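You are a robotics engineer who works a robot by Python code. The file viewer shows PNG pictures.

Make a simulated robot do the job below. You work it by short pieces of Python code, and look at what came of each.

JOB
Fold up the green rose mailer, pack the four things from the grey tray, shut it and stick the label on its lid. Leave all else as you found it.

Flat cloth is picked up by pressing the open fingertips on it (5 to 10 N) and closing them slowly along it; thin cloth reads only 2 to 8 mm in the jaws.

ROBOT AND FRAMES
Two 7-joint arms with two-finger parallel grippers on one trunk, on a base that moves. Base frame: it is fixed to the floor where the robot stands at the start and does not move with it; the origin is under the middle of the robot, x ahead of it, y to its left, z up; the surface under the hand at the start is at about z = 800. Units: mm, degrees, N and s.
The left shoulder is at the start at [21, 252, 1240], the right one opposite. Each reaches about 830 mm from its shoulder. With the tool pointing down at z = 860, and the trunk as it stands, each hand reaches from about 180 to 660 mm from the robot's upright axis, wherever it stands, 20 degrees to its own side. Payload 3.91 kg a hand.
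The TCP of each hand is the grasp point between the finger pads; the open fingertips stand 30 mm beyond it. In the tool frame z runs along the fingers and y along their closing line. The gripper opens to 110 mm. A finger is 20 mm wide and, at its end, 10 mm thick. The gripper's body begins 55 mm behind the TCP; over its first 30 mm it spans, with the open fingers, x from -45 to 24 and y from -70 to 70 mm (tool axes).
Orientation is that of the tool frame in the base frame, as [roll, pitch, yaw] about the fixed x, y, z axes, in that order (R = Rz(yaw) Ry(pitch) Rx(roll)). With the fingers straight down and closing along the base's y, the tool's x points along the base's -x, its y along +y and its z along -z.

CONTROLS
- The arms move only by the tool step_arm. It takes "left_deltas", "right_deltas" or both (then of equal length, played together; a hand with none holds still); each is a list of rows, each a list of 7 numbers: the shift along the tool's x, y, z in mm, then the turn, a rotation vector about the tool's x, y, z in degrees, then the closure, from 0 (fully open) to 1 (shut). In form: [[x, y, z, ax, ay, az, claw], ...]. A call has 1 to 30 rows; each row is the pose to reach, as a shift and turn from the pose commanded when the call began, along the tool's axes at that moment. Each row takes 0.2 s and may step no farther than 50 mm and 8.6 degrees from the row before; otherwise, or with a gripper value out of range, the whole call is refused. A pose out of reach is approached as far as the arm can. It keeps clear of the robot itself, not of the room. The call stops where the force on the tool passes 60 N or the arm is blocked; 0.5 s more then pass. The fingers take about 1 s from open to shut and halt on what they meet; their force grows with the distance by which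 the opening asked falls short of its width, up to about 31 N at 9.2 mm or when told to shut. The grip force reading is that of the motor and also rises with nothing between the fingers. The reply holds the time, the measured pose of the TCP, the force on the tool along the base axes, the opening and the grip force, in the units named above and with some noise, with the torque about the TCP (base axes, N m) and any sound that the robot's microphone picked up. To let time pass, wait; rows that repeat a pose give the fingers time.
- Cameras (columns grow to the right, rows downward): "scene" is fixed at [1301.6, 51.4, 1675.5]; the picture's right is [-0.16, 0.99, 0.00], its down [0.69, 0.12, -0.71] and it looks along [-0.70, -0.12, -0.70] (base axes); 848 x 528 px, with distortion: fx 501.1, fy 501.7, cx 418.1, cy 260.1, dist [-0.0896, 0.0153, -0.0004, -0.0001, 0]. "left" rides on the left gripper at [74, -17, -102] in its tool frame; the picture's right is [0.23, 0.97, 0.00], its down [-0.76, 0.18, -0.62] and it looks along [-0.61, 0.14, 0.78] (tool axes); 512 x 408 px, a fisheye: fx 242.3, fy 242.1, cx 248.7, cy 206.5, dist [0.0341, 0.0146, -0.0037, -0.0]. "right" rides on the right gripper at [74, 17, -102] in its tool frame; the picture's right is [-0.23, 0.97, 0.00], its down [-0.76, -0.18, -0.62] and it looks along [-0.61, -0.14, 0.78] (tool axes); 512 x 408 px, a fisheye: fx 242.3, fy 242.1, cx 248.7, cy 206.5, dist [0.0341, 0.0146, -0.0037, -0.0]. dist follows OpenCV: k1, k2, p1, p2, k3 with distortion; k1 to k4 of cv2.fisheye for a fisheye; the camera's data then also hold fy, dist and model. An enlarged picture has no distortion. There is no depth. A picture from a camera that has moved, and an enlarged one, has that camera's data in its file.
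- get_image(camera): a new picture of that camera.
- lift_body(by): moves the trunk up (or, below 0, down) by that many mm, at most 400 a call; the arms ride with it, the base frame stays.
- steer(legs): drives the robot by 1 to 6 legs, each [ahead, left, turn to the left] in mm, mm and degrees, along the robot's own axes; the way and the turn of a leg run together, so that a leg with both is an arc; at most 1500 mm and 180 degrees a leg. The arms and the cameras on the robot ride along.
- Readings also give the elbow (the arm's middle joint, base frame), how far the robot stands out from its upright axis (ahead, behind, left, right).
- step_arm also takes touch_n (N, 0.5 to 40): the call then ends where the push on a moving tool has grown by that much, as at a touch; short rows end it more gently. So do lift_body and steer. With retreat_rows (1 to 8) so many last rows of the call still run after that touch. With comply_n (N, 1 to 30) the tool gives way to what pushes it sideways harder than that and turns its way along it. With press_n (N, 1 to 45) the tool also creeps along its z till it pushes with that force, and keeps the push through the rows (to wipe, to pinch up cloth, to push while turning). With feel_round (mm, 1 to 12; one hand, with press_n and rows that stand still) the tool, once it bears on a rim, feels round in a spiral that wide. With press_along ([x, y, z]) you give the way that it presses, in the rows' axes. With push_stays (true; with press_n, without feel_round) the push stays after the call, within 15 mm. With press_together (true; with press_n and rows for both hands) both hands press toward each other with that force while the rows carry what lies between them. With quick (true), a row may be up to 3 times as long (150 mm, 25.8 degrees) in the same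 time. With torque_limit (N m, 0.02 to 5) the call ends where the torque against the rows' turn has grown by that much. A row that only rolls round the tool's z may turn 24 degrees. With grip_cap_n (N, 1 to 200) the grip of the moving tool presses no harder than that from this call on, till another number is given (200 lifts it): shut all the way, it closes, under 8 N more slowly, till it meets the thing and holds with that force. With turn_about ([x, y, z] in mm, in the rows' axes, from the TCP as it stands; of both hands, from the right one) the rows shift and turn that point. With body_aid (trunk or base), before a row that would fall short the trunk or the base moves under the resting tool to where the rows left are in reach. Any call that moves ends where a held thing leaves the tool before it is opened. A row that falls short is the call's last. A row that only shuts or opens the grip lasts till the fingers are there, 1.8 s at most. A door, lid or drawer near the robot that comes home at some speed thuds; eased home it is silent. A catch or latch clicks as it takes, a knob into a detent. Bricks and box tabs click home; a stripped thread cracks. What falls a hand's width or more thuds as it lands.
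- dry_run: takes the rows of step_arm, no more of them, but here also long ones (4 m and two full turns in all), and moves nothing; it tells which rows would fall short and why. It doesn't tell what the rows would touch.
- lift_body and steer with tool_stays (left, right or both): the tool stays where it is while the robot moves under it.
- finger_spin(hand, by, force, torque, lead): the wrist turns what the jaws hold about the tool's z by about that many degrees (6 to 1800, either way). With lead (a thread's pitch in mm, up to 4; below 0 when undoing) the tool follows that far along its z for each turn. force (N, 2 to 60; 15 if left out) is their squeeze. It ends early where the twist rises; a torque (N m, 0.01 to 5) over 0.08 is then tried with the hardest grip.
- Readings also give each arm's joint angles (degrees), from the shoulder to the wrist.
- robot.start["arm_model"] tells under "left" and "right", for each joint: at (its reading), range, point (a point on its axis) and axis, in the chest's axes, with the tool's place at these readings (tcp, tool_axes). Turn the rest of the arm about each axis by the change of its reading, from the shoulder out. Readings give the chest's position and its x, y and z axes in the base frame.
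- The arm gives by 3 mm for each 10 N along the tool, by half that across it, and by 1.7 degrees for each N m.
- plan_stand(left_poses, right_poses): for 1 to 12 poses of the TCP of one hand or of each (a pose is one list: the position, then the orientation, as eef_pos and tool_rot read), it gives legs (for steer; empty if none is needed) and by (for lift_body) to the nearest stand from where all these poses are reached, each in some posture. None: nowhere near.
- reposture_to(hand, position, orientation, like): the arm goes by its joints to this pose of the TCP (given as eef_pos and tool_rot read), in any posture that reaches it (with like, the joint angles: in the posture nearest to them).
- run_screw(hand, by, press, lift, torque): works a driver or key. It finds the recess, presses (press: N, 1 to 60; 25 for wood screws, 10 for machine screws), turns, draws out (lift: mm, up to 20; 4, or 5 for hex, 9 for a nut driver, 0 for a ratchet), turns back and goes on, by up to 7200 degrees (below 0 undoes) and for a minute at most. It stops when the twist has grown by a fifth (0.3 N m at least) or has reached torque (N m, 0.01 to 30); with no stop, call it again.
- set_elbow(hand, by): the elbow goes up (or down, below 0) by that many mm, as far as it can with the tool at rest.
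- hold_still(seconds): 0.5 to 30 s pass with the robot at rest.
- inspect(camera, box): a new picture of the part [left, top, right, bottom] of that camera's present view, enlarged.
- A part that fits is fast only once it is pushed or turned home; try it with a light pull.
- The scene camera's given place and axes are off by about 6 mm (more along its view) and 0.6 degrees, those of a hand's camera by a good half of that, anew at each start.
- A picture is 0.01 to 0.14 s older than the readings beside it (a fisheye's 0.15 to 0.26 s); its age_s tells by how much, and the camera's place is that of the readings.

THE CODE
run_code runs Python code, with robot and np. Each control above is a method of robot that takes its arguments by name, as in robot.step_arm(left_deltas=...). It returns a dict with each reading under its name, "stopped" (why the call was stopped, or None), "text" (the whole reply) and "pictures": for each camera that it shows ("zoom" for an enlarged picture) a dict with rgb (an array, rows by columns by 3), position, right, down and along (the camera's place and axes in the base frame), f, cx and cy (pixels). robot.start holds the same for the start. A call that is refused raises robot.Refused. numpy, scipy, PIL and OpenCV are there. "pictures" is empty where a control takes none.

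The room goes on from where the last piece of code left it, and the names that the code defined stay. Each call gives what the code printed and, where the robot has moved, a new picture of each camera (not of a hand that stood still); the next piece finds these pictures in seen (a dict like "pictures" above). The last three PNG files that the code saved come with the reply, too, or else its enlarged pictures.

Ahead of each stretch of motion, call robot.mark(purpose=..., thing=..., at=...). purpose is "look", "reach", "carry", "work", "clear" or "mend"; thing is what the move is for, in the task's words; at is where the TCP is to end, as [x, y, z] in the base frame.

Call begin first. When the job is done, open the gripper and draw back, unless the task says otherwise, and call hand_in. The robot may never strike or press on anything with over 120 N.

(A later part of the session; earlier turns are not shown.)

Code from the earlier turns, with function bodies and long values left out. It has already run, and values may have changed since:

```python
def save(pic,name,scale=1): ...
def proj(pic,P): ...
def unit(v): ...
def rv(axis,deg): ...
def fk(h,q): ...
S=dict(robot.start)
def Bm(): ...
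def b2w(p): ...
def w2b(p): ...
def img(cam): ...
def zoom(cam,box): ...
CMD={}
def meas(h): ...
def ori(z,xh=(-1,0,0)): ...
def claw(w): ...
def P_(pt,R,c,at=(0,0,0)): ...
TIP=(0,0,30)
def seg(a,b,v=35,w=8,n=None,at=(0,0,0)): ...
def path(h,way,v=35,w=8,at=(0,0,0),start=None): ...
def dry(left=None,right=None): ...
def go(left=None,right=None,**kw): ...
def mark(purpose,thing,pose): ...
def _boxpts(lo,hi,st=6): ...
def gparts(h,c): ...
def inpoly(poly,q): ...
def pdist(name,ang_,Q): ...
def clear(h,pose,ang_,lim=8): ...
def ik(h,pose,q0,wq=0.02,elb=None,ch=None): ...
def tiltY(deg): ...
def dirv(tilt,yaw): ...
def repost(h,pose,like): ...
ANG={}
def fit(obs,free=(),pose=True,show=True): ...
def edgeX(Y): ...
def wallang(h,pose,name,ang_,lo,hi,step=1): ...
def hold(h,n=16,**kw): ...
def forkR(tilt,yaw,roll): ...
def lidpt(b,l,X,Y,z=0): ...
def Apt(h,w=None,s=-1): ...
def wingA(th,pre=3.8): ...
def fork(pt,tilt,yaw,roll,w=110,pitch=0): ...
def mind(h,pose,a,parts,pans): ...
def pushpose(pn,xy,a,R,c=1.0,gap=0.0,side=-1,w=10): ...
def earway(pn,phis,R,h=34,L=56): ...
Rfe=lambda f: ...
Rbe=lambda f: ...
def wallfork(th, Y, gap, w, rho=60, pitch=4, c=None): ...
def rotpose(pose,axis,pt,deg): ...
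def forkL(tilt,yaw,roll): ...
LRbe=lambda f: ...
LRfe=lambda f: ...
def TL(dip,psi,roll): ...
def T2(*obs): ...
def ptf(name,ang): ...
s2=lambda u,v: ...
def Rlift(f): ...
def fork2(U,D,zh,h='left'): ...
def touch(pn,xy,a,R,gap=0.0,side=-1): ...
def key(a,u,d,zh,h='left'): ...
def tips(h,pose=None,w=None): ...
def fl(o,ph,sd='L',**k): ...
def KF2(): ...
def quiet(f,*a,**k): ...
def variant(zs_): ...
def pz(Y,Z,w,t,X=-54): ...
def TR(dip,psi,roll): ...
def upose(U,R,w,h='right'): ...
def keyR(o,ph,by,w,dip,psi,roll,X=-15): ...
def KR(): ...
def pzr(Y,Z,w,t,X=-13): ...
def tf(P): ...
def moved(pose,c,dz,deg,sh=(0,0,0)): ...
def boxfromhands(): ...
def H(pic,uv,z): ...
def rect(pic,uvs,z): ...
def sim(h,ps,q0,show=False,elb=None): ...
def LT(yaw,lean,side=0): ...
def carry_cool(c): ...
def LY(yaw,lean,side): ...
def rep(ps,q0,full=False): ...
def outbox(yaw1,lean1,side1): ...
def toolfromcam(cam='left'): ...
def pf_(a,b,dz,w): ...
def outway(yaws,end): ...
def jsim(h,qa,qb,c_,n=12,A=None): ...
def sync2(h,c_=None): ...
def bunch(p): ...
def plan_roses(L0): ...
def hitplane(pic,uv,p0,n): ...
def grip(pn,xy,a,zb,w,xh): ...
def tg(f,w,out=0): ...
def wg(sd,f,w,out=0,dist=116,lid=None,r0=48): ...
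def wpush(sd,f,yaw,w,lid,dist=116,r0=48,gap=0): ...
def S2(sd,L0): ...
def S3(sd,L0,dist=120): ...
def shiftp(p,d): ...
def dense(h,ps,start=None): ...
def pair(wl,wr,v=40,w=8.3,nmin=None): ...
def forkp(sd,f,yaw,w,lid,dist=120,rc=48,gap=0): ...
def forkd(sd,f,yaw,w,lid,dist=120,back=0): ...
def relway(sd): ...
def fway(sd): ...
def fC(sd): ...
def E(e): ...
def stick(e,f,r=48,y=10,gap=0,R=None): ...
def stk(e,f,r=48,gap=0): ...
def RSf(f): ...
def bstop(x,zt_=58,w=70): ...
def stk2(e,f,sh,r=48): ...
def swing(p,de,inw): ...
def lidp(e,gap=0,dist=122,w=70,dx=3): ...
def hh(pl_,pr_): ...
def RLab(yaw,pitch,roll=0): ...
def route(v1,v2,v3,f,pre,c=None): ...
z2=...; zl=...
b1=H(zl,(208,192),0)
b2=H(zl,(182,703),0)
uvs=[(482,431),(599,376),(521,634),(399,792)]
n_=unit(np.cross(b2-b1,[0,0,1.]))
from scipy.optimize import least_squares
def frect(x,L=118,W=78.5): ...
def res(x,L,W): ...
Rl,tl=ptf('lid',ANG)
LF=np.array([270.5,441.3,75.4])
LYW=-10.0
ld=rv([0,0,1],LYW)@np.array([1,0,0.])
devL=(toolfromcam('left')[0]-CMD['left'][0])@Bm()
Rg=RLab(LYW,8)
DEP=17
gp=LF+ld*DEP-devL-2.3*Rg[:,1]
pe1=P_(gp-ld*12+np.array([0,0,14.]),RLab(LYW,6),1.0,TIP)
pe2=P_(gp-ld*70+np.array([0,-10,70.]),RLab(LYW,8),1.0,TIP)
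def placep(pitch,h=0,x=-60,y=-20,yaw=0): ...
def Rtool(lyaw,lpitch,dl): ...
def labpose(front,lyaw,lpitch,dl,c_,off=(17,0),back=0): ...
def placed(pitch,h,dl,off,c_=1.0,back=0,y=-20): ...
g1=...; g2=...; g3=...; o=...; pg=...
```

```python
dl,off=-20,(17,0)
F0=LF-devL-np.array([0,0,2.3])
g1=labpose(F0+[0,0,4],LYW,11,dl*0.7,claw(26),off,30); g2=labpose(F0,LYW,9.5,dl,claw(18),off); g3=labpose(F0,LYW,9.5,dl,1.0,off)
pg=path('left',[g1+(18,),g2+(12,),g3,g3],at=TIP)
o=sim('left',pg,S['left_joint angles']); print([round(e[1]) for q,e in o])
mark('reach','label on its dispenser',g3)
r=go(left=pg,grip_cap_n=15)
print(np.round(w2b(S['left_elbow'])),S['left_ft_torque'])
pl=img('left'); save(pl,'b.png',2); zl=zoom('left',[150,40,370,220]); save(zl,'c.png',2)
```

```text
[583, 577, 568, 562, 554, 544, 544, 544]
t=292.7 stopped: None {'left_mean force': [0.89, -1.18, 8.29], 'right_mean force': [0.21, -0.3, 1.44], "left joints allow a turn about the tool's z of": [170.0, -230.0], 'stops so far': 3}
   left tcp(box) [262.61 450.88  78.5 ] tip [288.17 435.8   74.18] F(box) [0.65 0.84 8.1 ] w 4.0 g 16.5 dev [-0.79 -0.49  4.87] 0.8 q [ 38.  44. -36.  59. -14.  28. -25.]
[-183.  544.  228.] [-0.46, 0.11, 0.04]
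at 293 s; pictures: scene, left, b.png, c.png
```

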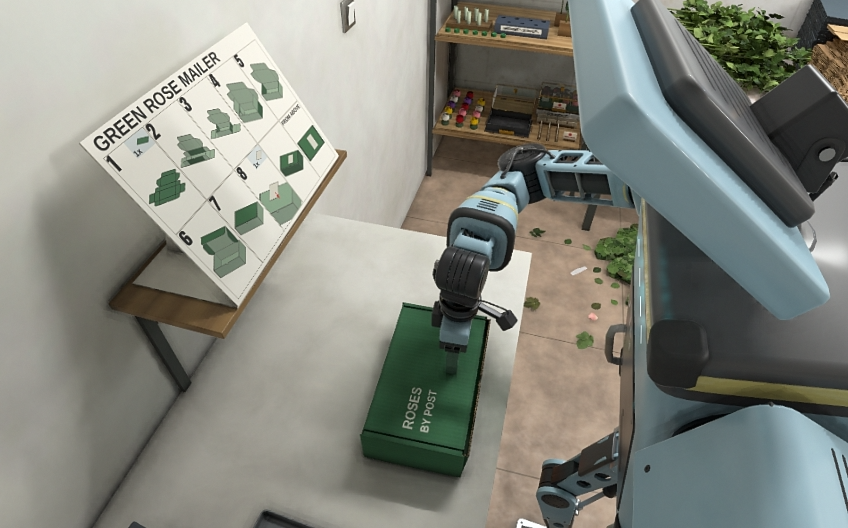

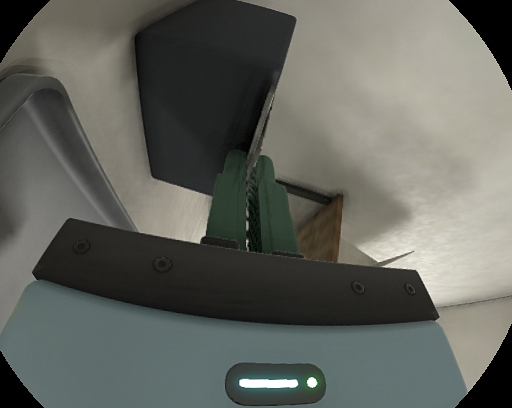

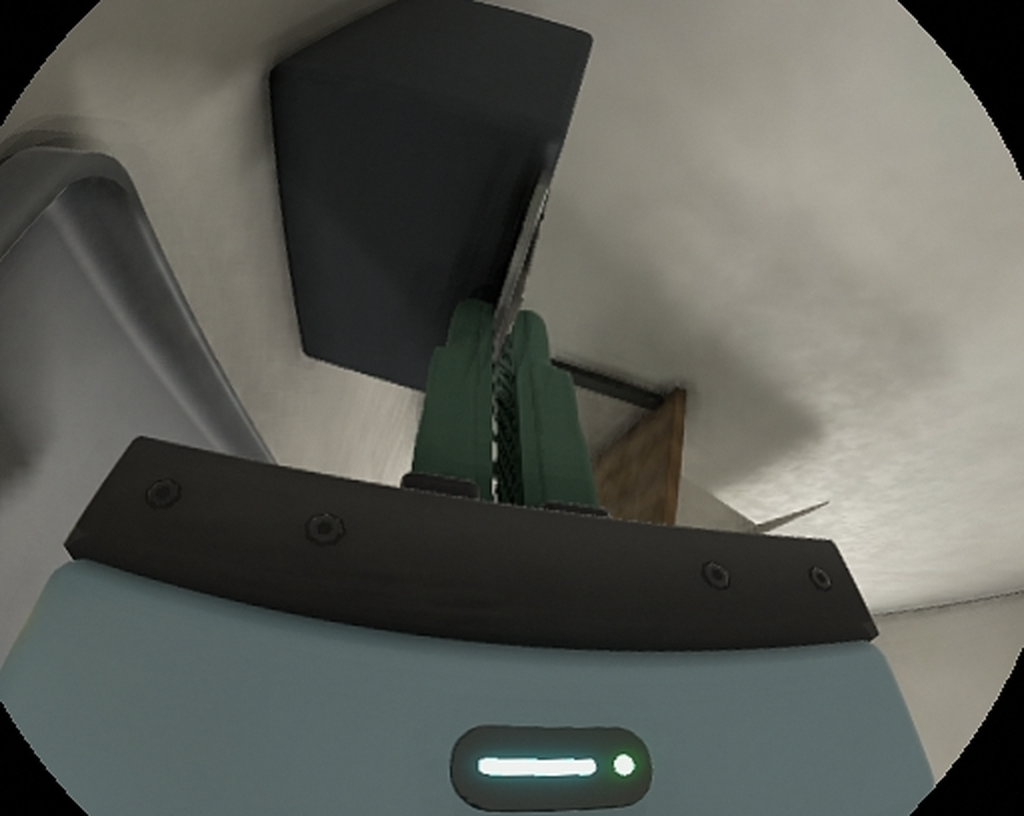

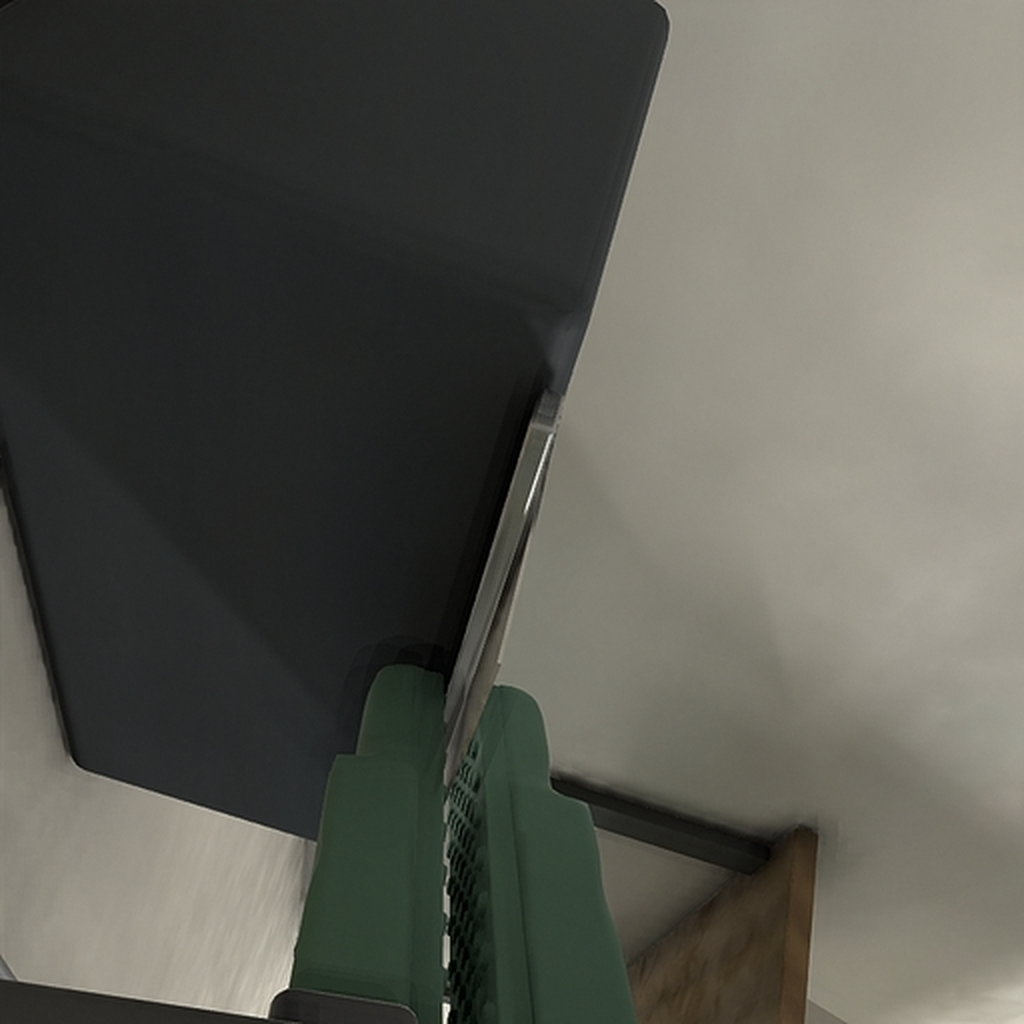

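```python
pk1=labpose(F0-ld*2+[0,0,9],LYW,8,dl,1.0,off); pk2=labpose(F0-ld*10+[0,0,24],LYW,8,dl,1.0,off); pk3=labpose(F0-ld*25+[0,-5,42],LYW,8,dl,1.0,off)
pp=path('left',[pk1+(4,),pk2+(5,),pk3+(5,)],at=TIP)
mark('work','peel the label off its dispenser',pk3)
r=go(left=pp,touch_n=22)
print(np.round(w2b(S['left_elbow'])),S['left_ft_torque'])
pl=img('left'); save(pl,'b.png',2); zl=zoom('left',[130,10,390,220]); save(zl,'c.png',2)
```

```text
t=296.1 stopped: None {"left joints allow a turn about the tool's z of": [180.0, -240.0], 'stops so far': 3}
   left tcp(box) [240.72 451.44 110.8 ] tip [266.26 436.48 105.91] F(box) [  3.26  -0.79 -16.4 ] w 6.4 g 16.7 dev [ 1.99  0.71 -4.54] 2.0 q [ 33.  52. -35.  74. -12.  20. -21.]
[-211.  578.  248.] [0.71, -0.16, 0.06]
at 297 s; pictures: scene, left, b.png, c.png
```

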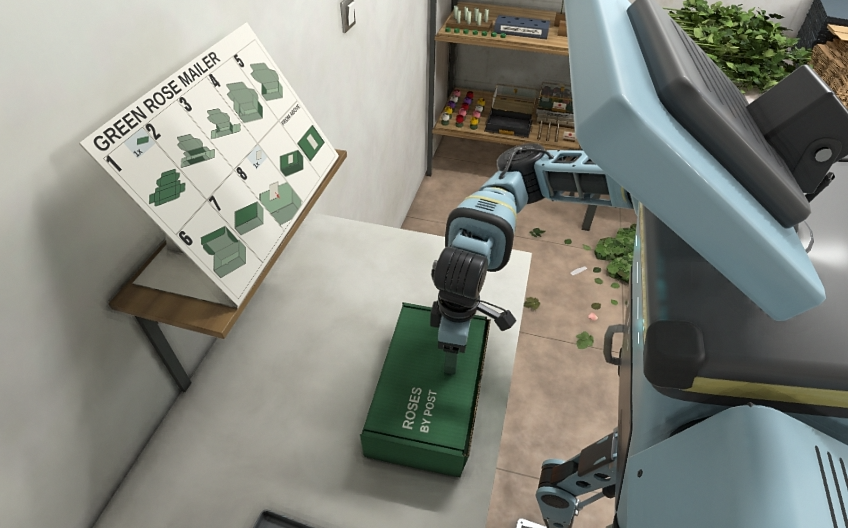

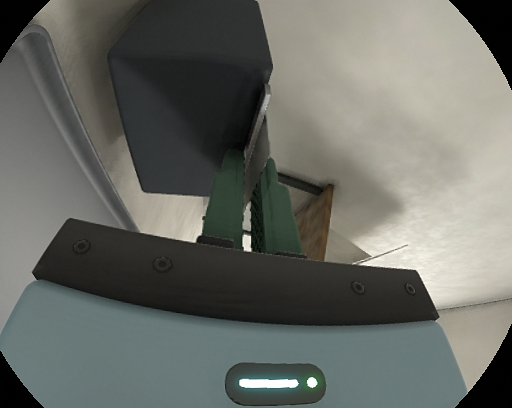

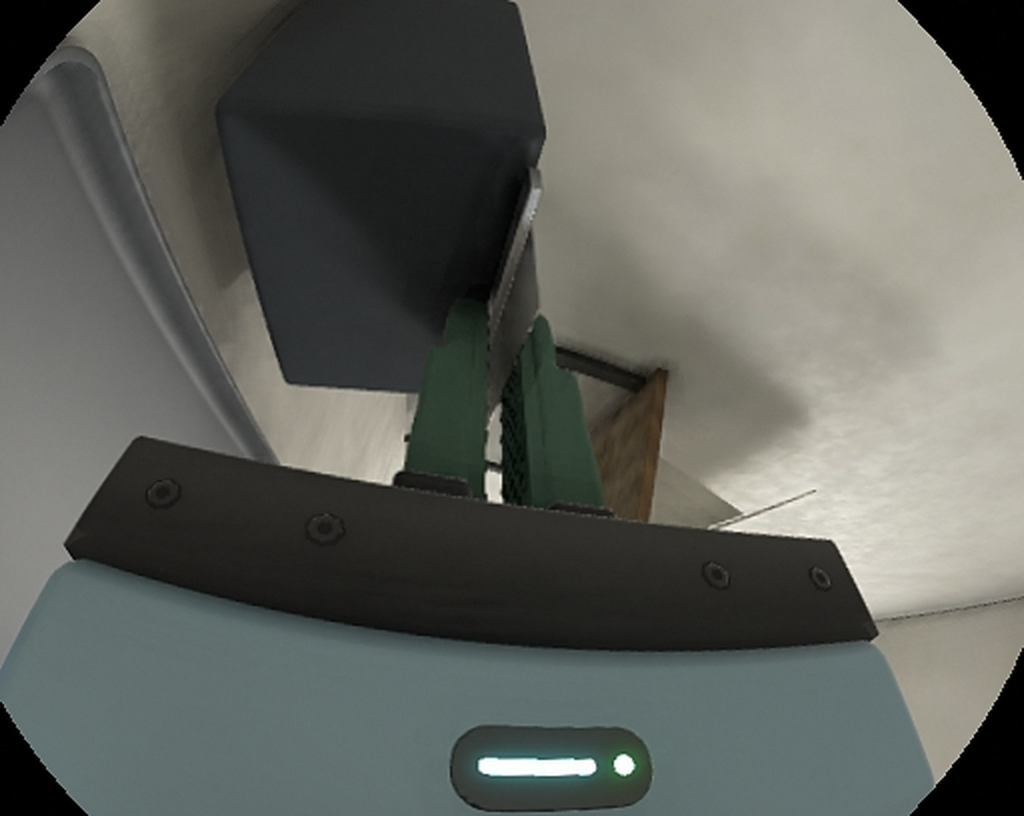

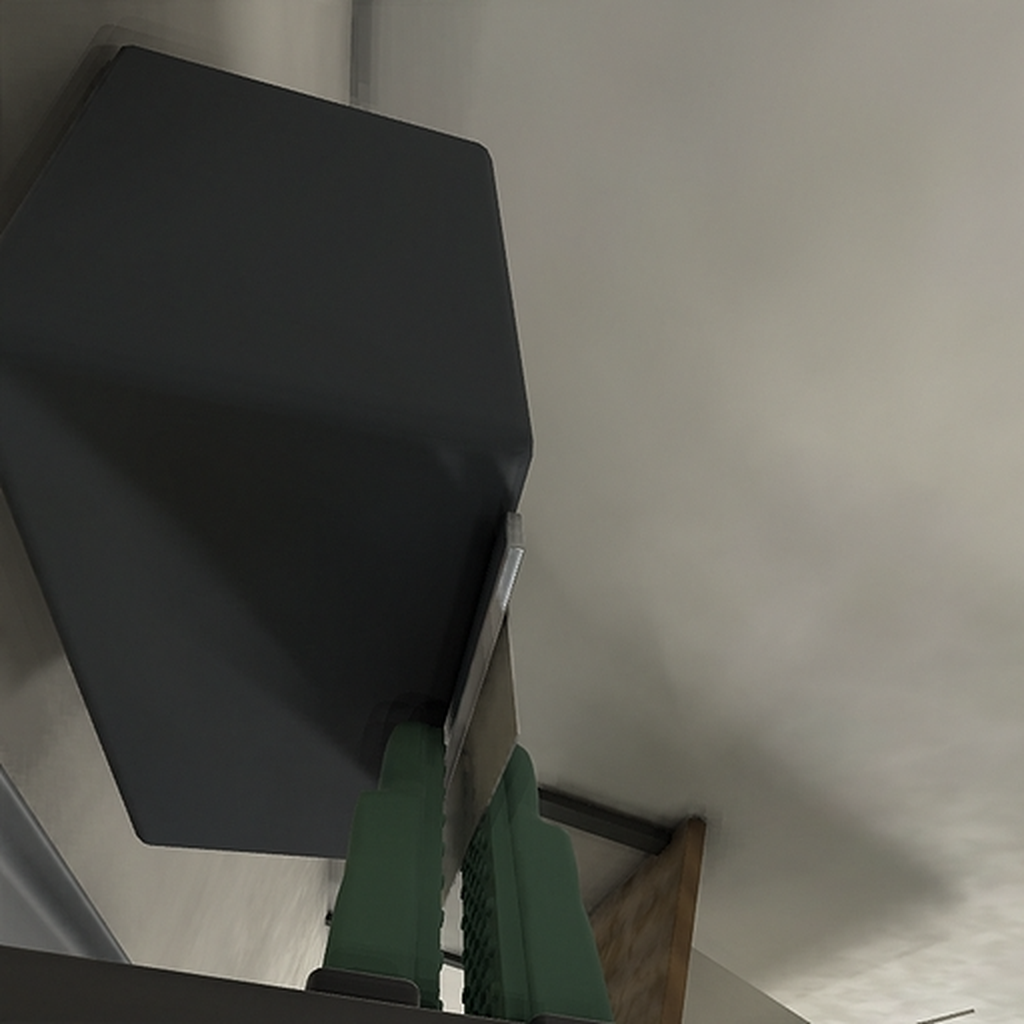

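```python
def dcorn(x):
    "x: rear bottom edge centre X,Y, yaw, tilt, depth"
    R=rv([0,0,1],x[2])@rv([0,1,0],x[3]); o=np.array([x[0],x[1],0]); D=x[4]
    return {k:o+R@np.array(v) for k,v in dict(rbl=(0,60,0),rtl=(0,60,75),ftl=(-D,60,75),fbl=(-D,60,0),fbr=(-D,-60,0),ftr=(-D,-60,75)).items()}
ob=[(zl,'rbl',(122,46)),(zl,'rtl',(490,146)),(zl,'ftl',(534,442)),(zl,'fbr',(141,845)),(pl,'fbl',(218,107)),(pl,'fbr',(286,384))]
def rs(x):
    C=dcorn(x); return np.concatenate([(proj(p,b2w(C[k]))-np.array(s2(*u)))*np.linalg.norm(b2w(C[k])-p['position'])/p['f'] for p,k,u in ob])
s_=least_squares(rs,[380,420,-9,15,100]); print(np.round(s_.x,1),np.round(s_.fun,1)); XD=s_.x
print({k:np.round(v) for k,v in dcorn(XD).items()})
fm=(b1+b2)/2; print('orig front centre',fm,'orig rear centre',fm+unit(np.cross(b1-b2,[0,0,1.]))*XD[4])
print(S['left_contact_force'],S['left_ft_torque'],r['text'])
```

```text
[361.5 428.5  -7.5  17.4 111.8] [-0.1 -1.1 -0.2  1.3  1.   1.2 -0.3 -0.9  0.1 -0.4 -0.   0.1]
{'rbl': array([369., 488.,   0.]), 'rtl': array([392., 485.,  72.]), 'ftl': array([286., 499., 105.]), 'fbl': array([264., 502.,  33.]), 'fbr': array([248., 383.,  33.]), 'ftr': array([270., 380., 105.])}
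orig front centre [302.54 435.22   0.  ] orig rear centre [413.1  418.45   0.  ]
[-1.0, -3.2, -16.4] [0.71, -0.16, 0.06] clock: 296.1
left_eef_pos: [1221.8, -267.9, 911.1]
left_tool_rot: [99.4, 3.3, -33.6]
left_contact_force: [-1.0, -3.2, -16.4]
left_ft_torque: [0.71, -0.16, 0.06]
left_width: 6.4
left_grip_force: 16.7
left_joint angles: [32.7, 52.3, -35.0, 74.1, -12.4, 19.6, -21.0]
left_elbow: [1377.5, 174.4, 1048.0]
right_eef_pos: [742.9, 40.6, 917.6]
right_tool_rot: [-180.0, 0.0, 86.4]
right_contact_force: [0.2, -0.6, 0.0]
right_ft_torque: [0.0, 0.0, 0.0]
right_width: 70.2
right_grip_force: 0.1
right_joint angles: [74.5, 33.4, -84.1, 119.1, 65.2, -92.6, 79.3]
right_elbow: [449.1, 145.1, 1108.6]
left joints allow a turn about the tool's z of: [180.0, -240.0]
trunk travel left (down, up): [-494.0, 21.0]
robot x, y, heading: [901.7, 366.4, -98.2]
stands out: [613.0, 280.0, 581.0, 474.0]
chest position: [898.2, 363.9, 1246.1]
chest axes: [[-0.1398, -0.9672, -0.2122], [0.9897, -0.1429, -0.0007], [-0.0297, -0.2101, 0.9772]]
stops so far: 3
at 297 s; pictures: none, as the robot has not moved
```

```python
Rd=rv([0,0,1],XD[2])@rv([0,1,0],XD[3]); od=np.array([XD[0],XD[1],0])+Rd@np.array([-XD[4],0,0])
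tod=lambda P:(np.array(P)-od)@Rd
for nm,u in (('root top',(520,514)),('root bot',(508,513)),('out top',(523,547)),('out bot',(508,546))):
    print(nm,[np.round(tod(hitplane(zl,s2(*u),od+Rd@np.array([0,yy,0]),Rd[:,1])),1) for yy in (46,50)])
p,R=meas('left')
for nm,s_y in (('lower',-1),('upper',1)):
    print(nm,[np.round(tod(w2b(p+R@np.array([sx,s_y*3.2+2.6,30]))),1) for sx in (10,-10)])
print('label corner',[np.round(tod(hitplane(zl,s2(520,740),od+Rd@np.array([0,40,0]),Rd[:,1])),1)])
z6=zoom('left',[225,95,295,205]); save(z6,'a.png',2)
```

```text
root top [array([ 6.4, 46. , 76.8]), array([ 0., 50., 75.])]
root bot [array([ 6.1, 46. , 74.7]), array([-0.3, 50. , 73. ])]
out top [array([-2.1, 46. , 76.5]), array([-7.9, 50. , 74.8])]
out bot [array([-2.4, 46. , 74. ]), array([-8.3, 50. , 72.4])]
lower [array([-7.1,  4.7, 72.5]), array([-14.7, -13.8,  71.3])]
upper [array([-8. ,  4.7, 78.8]), array([-15.5, -13.8,  77.6])]
label corner [array([-36.8,  40. ,  74.7])]
at 299 s; pictures: a.png
```

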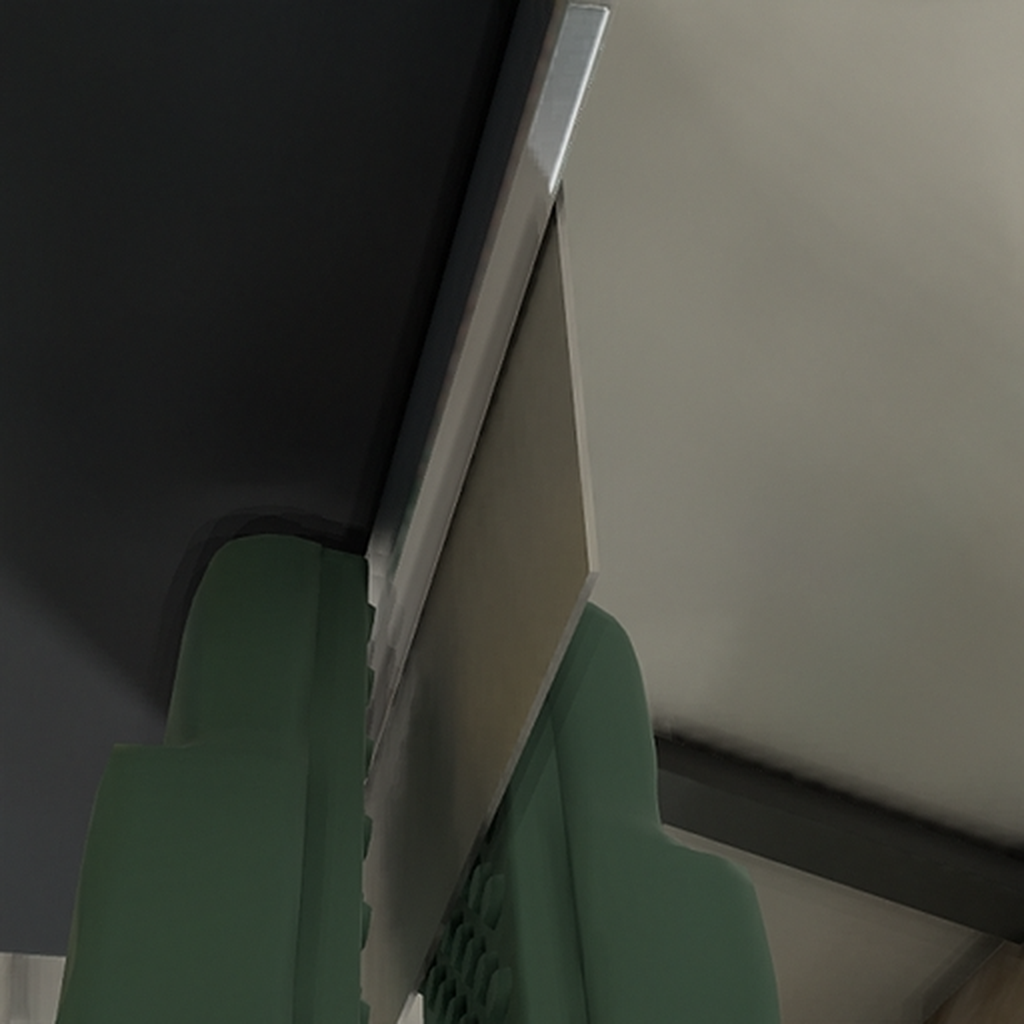

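```python
back=[labpose(F0-ld*9+[0,0,24],LYW,8,dl,1.0,off)+(4,),labpose(F0+ld*0+[0,0,10],LYW,7,dl,1.0,off)+(3,),labpose(F0+ld*3+[0,0,2.5],LYW,7,dl,1.0,off)+(2.5,)]
pp=path('left',back,at=TIP); print(len(pp))
mark('mend','label dispenser: set it back down where it stood',pp[-1])
r=go(left=pp+[pp[-1]])
print(S['left_ft_torque'],[l for l in r['text'].split('\n') if 'sound' in l or 'thud' in l])
pl=img('left'); save(pl,'b.png',2); zl=zoom('left',[130,10,390,220]); save(zl,'c.png',2)
```

```text
17
t=302.8 stopped: None {"left joints allow a turn about the tool's z of": [170.0, -230.0], 'stops so far': 3}
   left tcp(box) [264.35 450.3   75.7 ] tip [290.1  435.28  72.31] F(box) [-7.97  2.38 -0.1 ] w 4.0 g 16.8 dev [-1.93 -0.57  0.05] 0.3 q [ 37.  43. -33.  58. -14.  30. -27.]
[-0.05, 0.0, -0.04] []
at 303 s; pictures: scene, left, b.png, c.png
```

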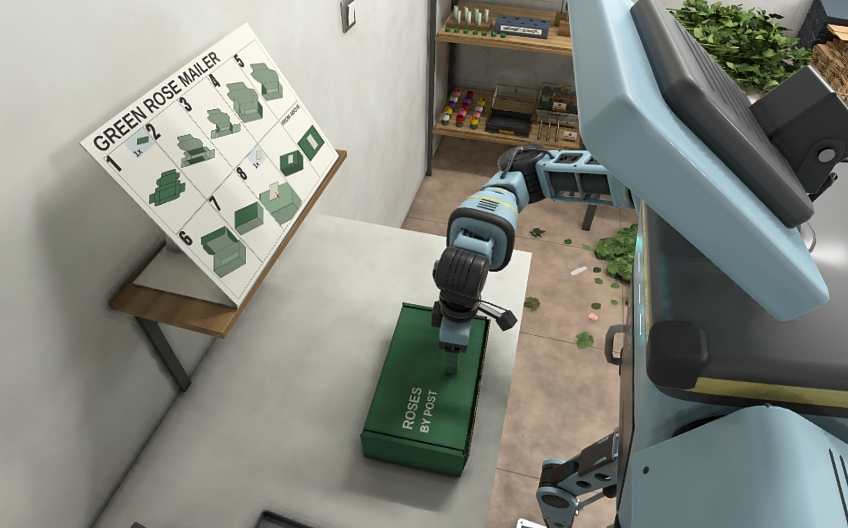

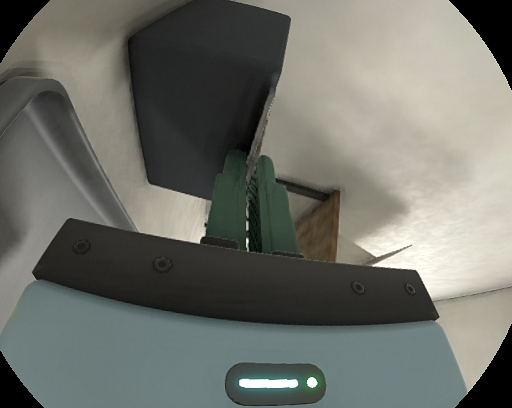

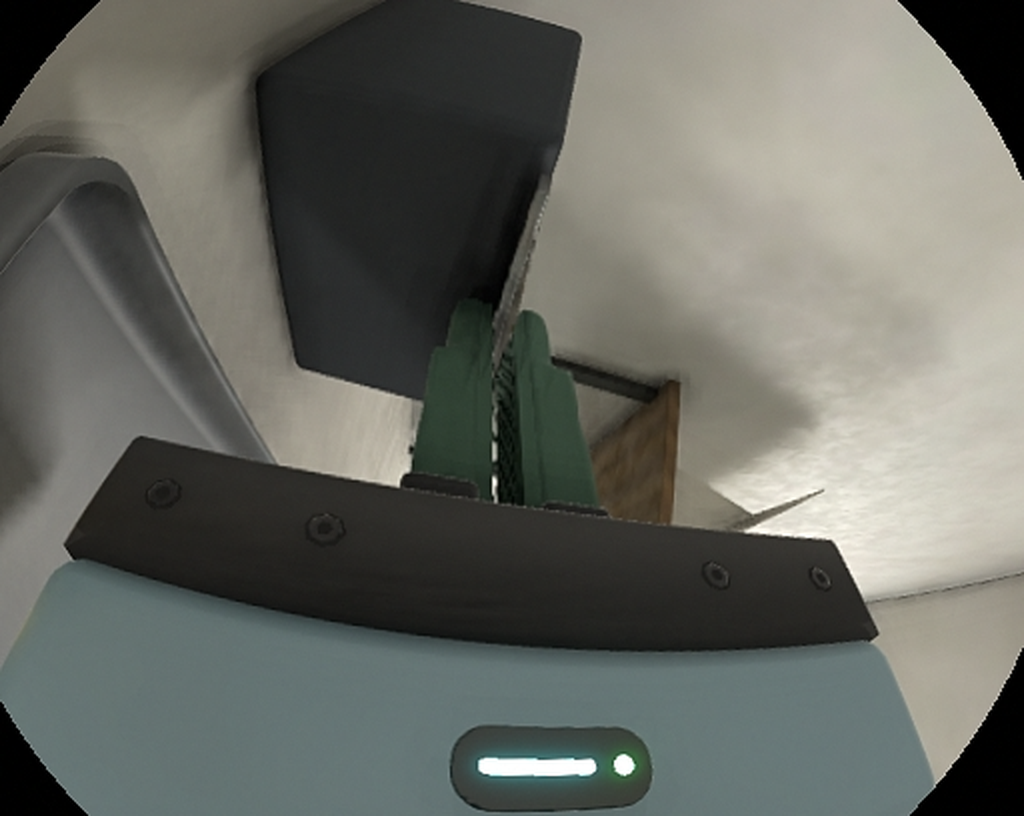

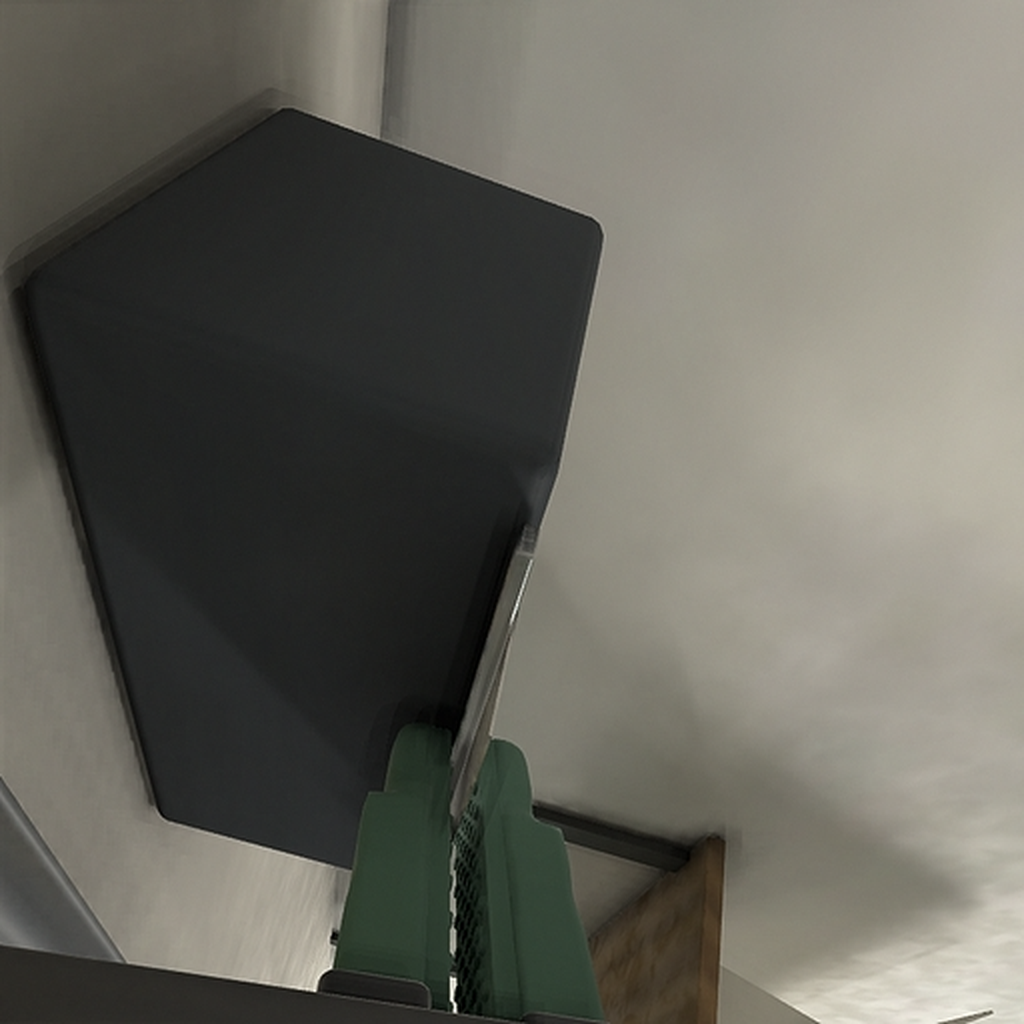

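```python
ob=[(zl,'rbl',(284,106)),(zl,'rtl',(605,224)),(zl,'ftl',(556,470)),(zl,'fbr',(160,820)),(zl,'fbl',(26,280)),(pl,'fbr',(298,366))]
s_=least_squares(rs,[410,420,-9,0,110]); print(np.round(s_.x,1),np.round(s_.fun,1)); XD=s_.x
print({k:np.round(v) for k,v in dcorn(XD).items()},'orig',b1,b2)
Rd=rv([0,0,1],XD[2])@rv([0,1,0],XD[3]); od=np.array([XD[0],XD[1],0])+Rd@np.array([-XD[4],0,0])
p,R=toolfromcam('left')
for nm,s_y in (('lower',-1),('upper',1)):
    print(nm,[np.round(tod(w2b(p+R@np.array([sx,s_y*2+2.6,30]))),1) for sx in (10,-10)])
z6=zoom('left',[225,95,295,205]); save(z6,'a.png',2)
print([np.round(proj(z6,b2w(od+Rd@np.array(v)))*2) for v in ((-36,40,75.5),(-36,-40,75.5),(-8,50,75),(-8,50,72.5))])
print([np.round(proj(z6,p+R@np.array(v))*2) for v in ((10,-2,30),(10,2,30),(-10,2,30))])
```

```text
[403.9 419.8 -10.1   0.8 110.9] [ 0.3 -0.3  0.7  0.8  1.1 -0.5 -0.3 -1.1 -0.5  0.8 -0.3  0.4]
{'rbl': array([414., 479.,   0.]), 'rtl': array([415., 479.,  75.]), 'ftl': array([306., 498.,  77.]), 'fbl': array([305., 498.,   2.]), 'fbr': array([284., 380.,   2.]), 'ftr': array([285., 380.,  77.])} orig [311.57 494.73   0.  ] [293.52 375.7    0.  ]
lower [array([-1.8,  5.4, 71.3]), array([ -8.7, -13.4,  72. ])]
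upper [array([-1.4,  5.4, 75.3]), array([ -8.2, -13.4,  76. ])]
[array([513., 604.]), array([ 242., 1299.]), array([642.,  47.]), array([593.,  31.])]
[array([357., 562.]), array([415., 574.]), array([351., 817.])]
at 303 s; pictures: a.png
```

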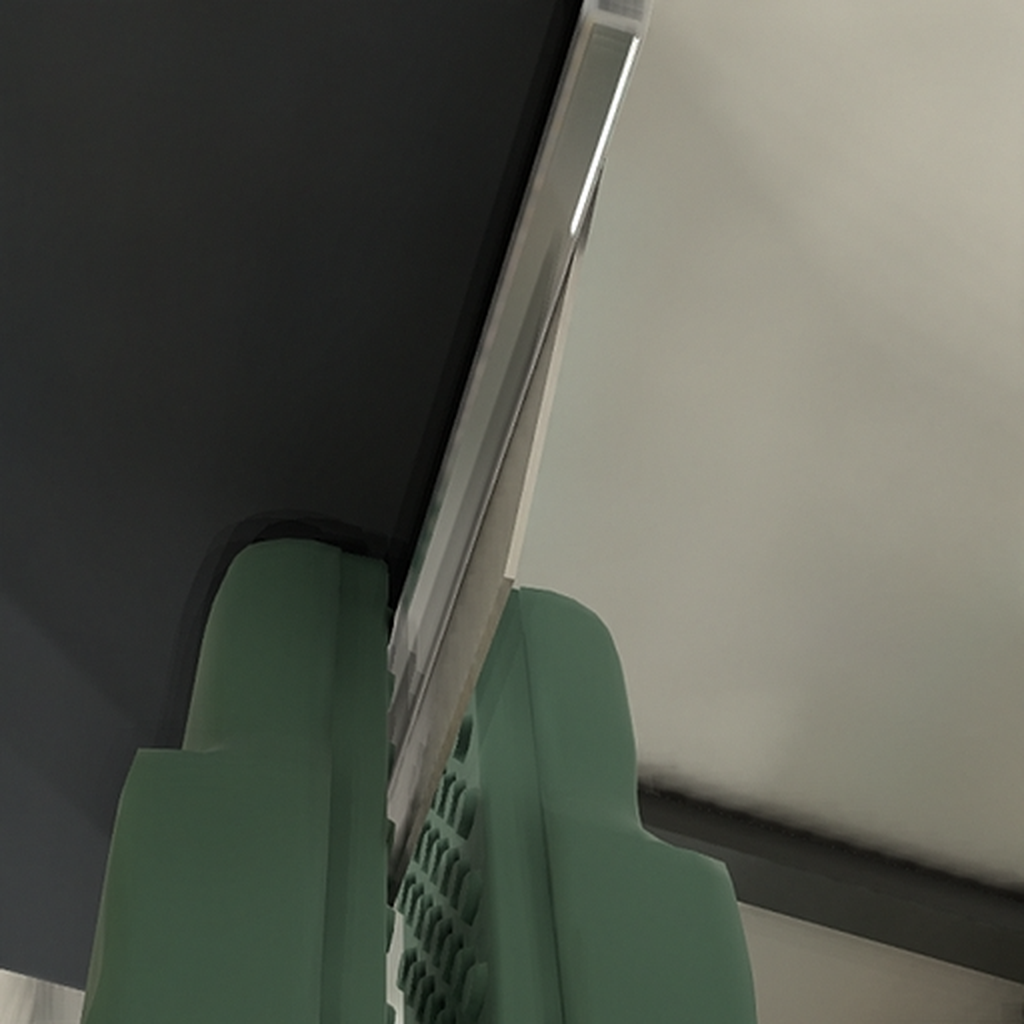

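```python
ld=rv([0,0,1],XD[2])@np.array([1,0,0.])
c=CMD['left']; o1=(shiftp(c,-ld*1.5)[0],c[1],claw(14)); o2_=(shiftp(c,-ld*15+np.array([0,0,0.5]))[0],c[1],claw(14)); o3=(o2_[0],c[1],1.0)
mark('mend','label: pinch it anew, clear of the dispenser lip',o3)
r=go(left=[o1,o1]+seg(o1,o2_,n=2)+[o2_,o3,o3])
print(S['left_ft_torque'])
p,R=toolfromcam('left')
for nm,s_y in (('lower',-1),('upper',1)):
    print(nm,[np.round(tod(w2b(p+R@np.array([sx,s_y*1+2.6,30]))),1) for sx in (10,-10)])
pl=img('left'); save(pl,'b.png',2); z6=zoom('left',[215,75,305,205]); save(z6,'a.png',2)
```

```text
t=305.0 stopped: None {'left_mean force': [0.19, 0.22, 2.34], 'right_mean force': [0.09, 0.0, 0.53], "left joints allow a turn about the tool's z of": [170.0, -240.0], 'stops so far': 3}
   left tcp(box) [250.44 451.48  81.3 ] tip [276.18 436.4   78.17] F(box) [-0.22 -1.22  6.  ] w 0.4 g 24.5 dev [-1.07 -2.02  5.15] 0.6 q [ 34.  44. -32.  62. -13.  28. -28.]
[-0.28, 0.08, -0.09]
lower [array([-14.9,   3.5,  75.5]), array([-21.8, -15.3,  76.3])]
upper [array([-14.7,   3.5,  77.5]), array([-21.6, -15.3,  78.3])]
at 305 s; pictures: scene, left, b.png, a.png
```

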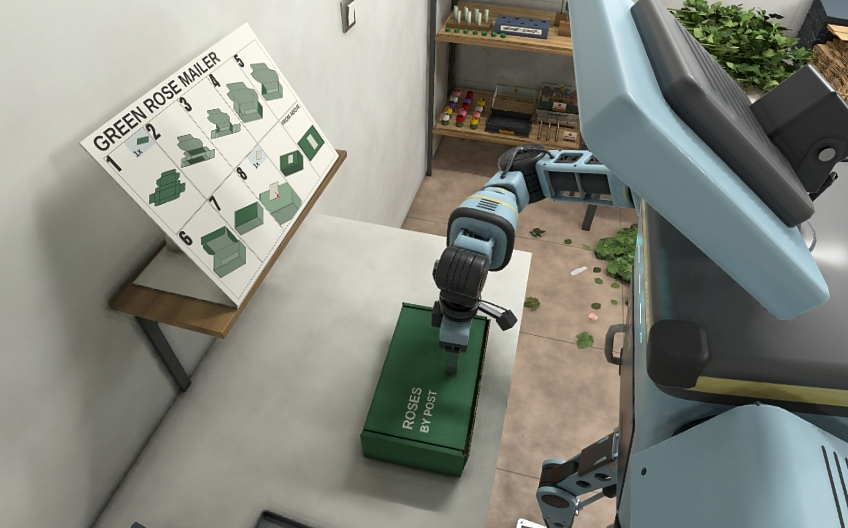

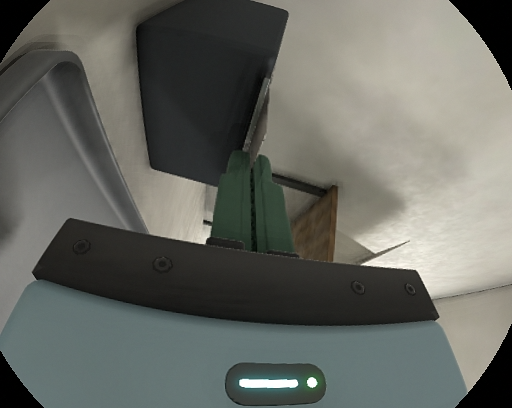

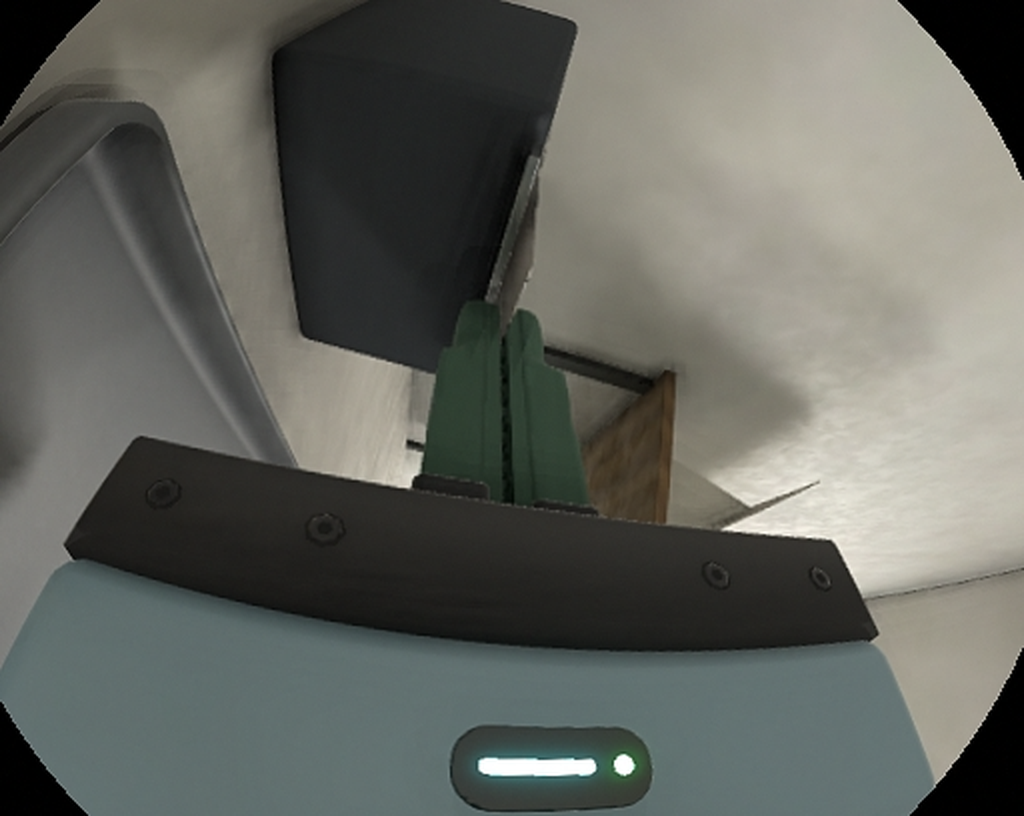

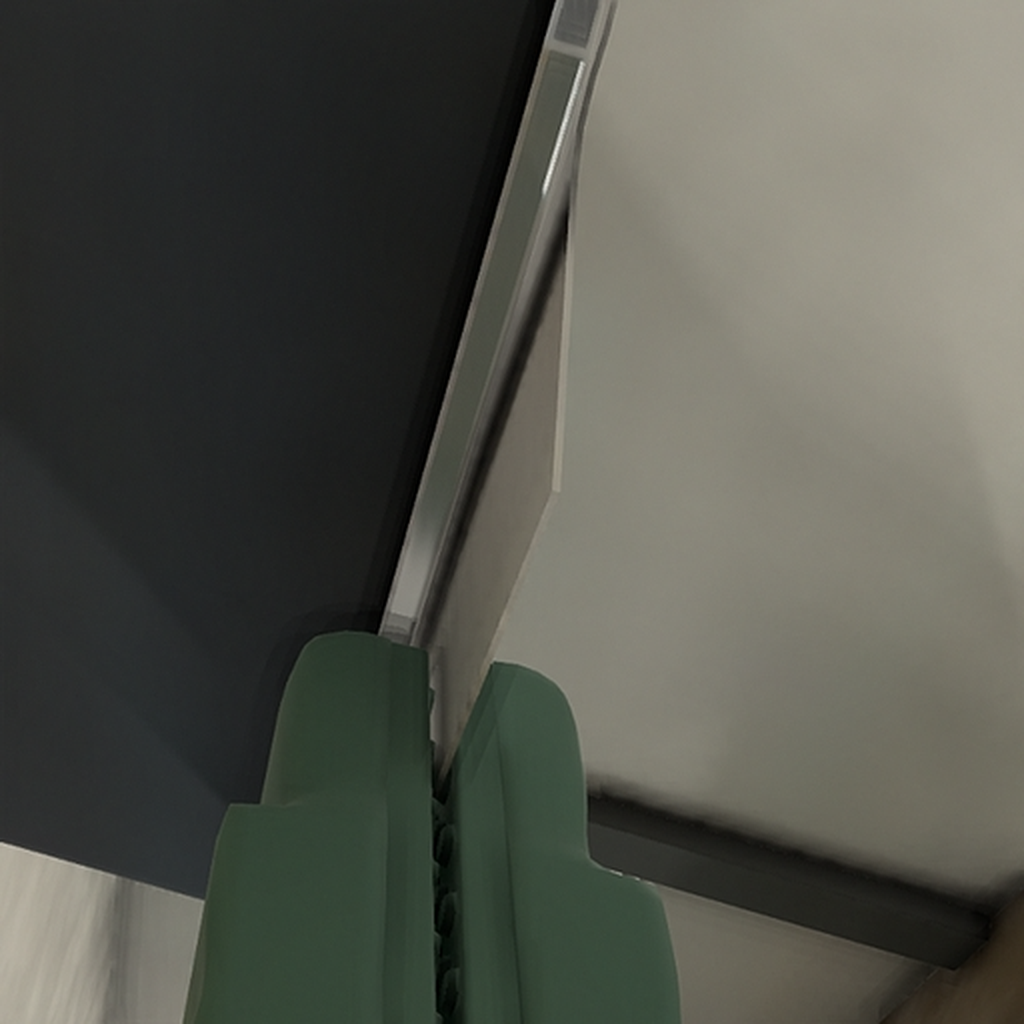

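```python
c=CMD['left']
pp=path('left',[shiftp(c,-ld*1+np.array([0,0,10.]))+(5,),shiftp(c,-ld*5+np.array([0,0,24.]))+(5,)],at=TIP)
mark('work','peel the label off its dispenser',pp[-1])
r=go(left=pp,touch_n=9)
print(np.round(w2b(S['left_elbow'])),S['left_ft_torque'])
pl=img('left'); save(pl,'b.png',2); zl=zoom('left',[130,10,390,220]); save(zl,'c.png',2)
```

```text
t=306.6 stopped: None {"left joints allow a turn about the tool's z of": [180.0, -240.0], 'stops so far': 3}
   left tcp(box) [246.76 451.04 102.2 ] tip [272.48 436.    98.65] F(box) [ 0.61 -0.06 -0.1 ] w 0.4 g 24.2 dev [ 0.17 -3.34  2.05] 0.3 q [ 33.  48. -32.  69. -13.  24. -25.]
[-206.  566.  230.] [0.0, -0.01, 0.02]
at 307 s; pictures: scene, left, b.png, c.png
```

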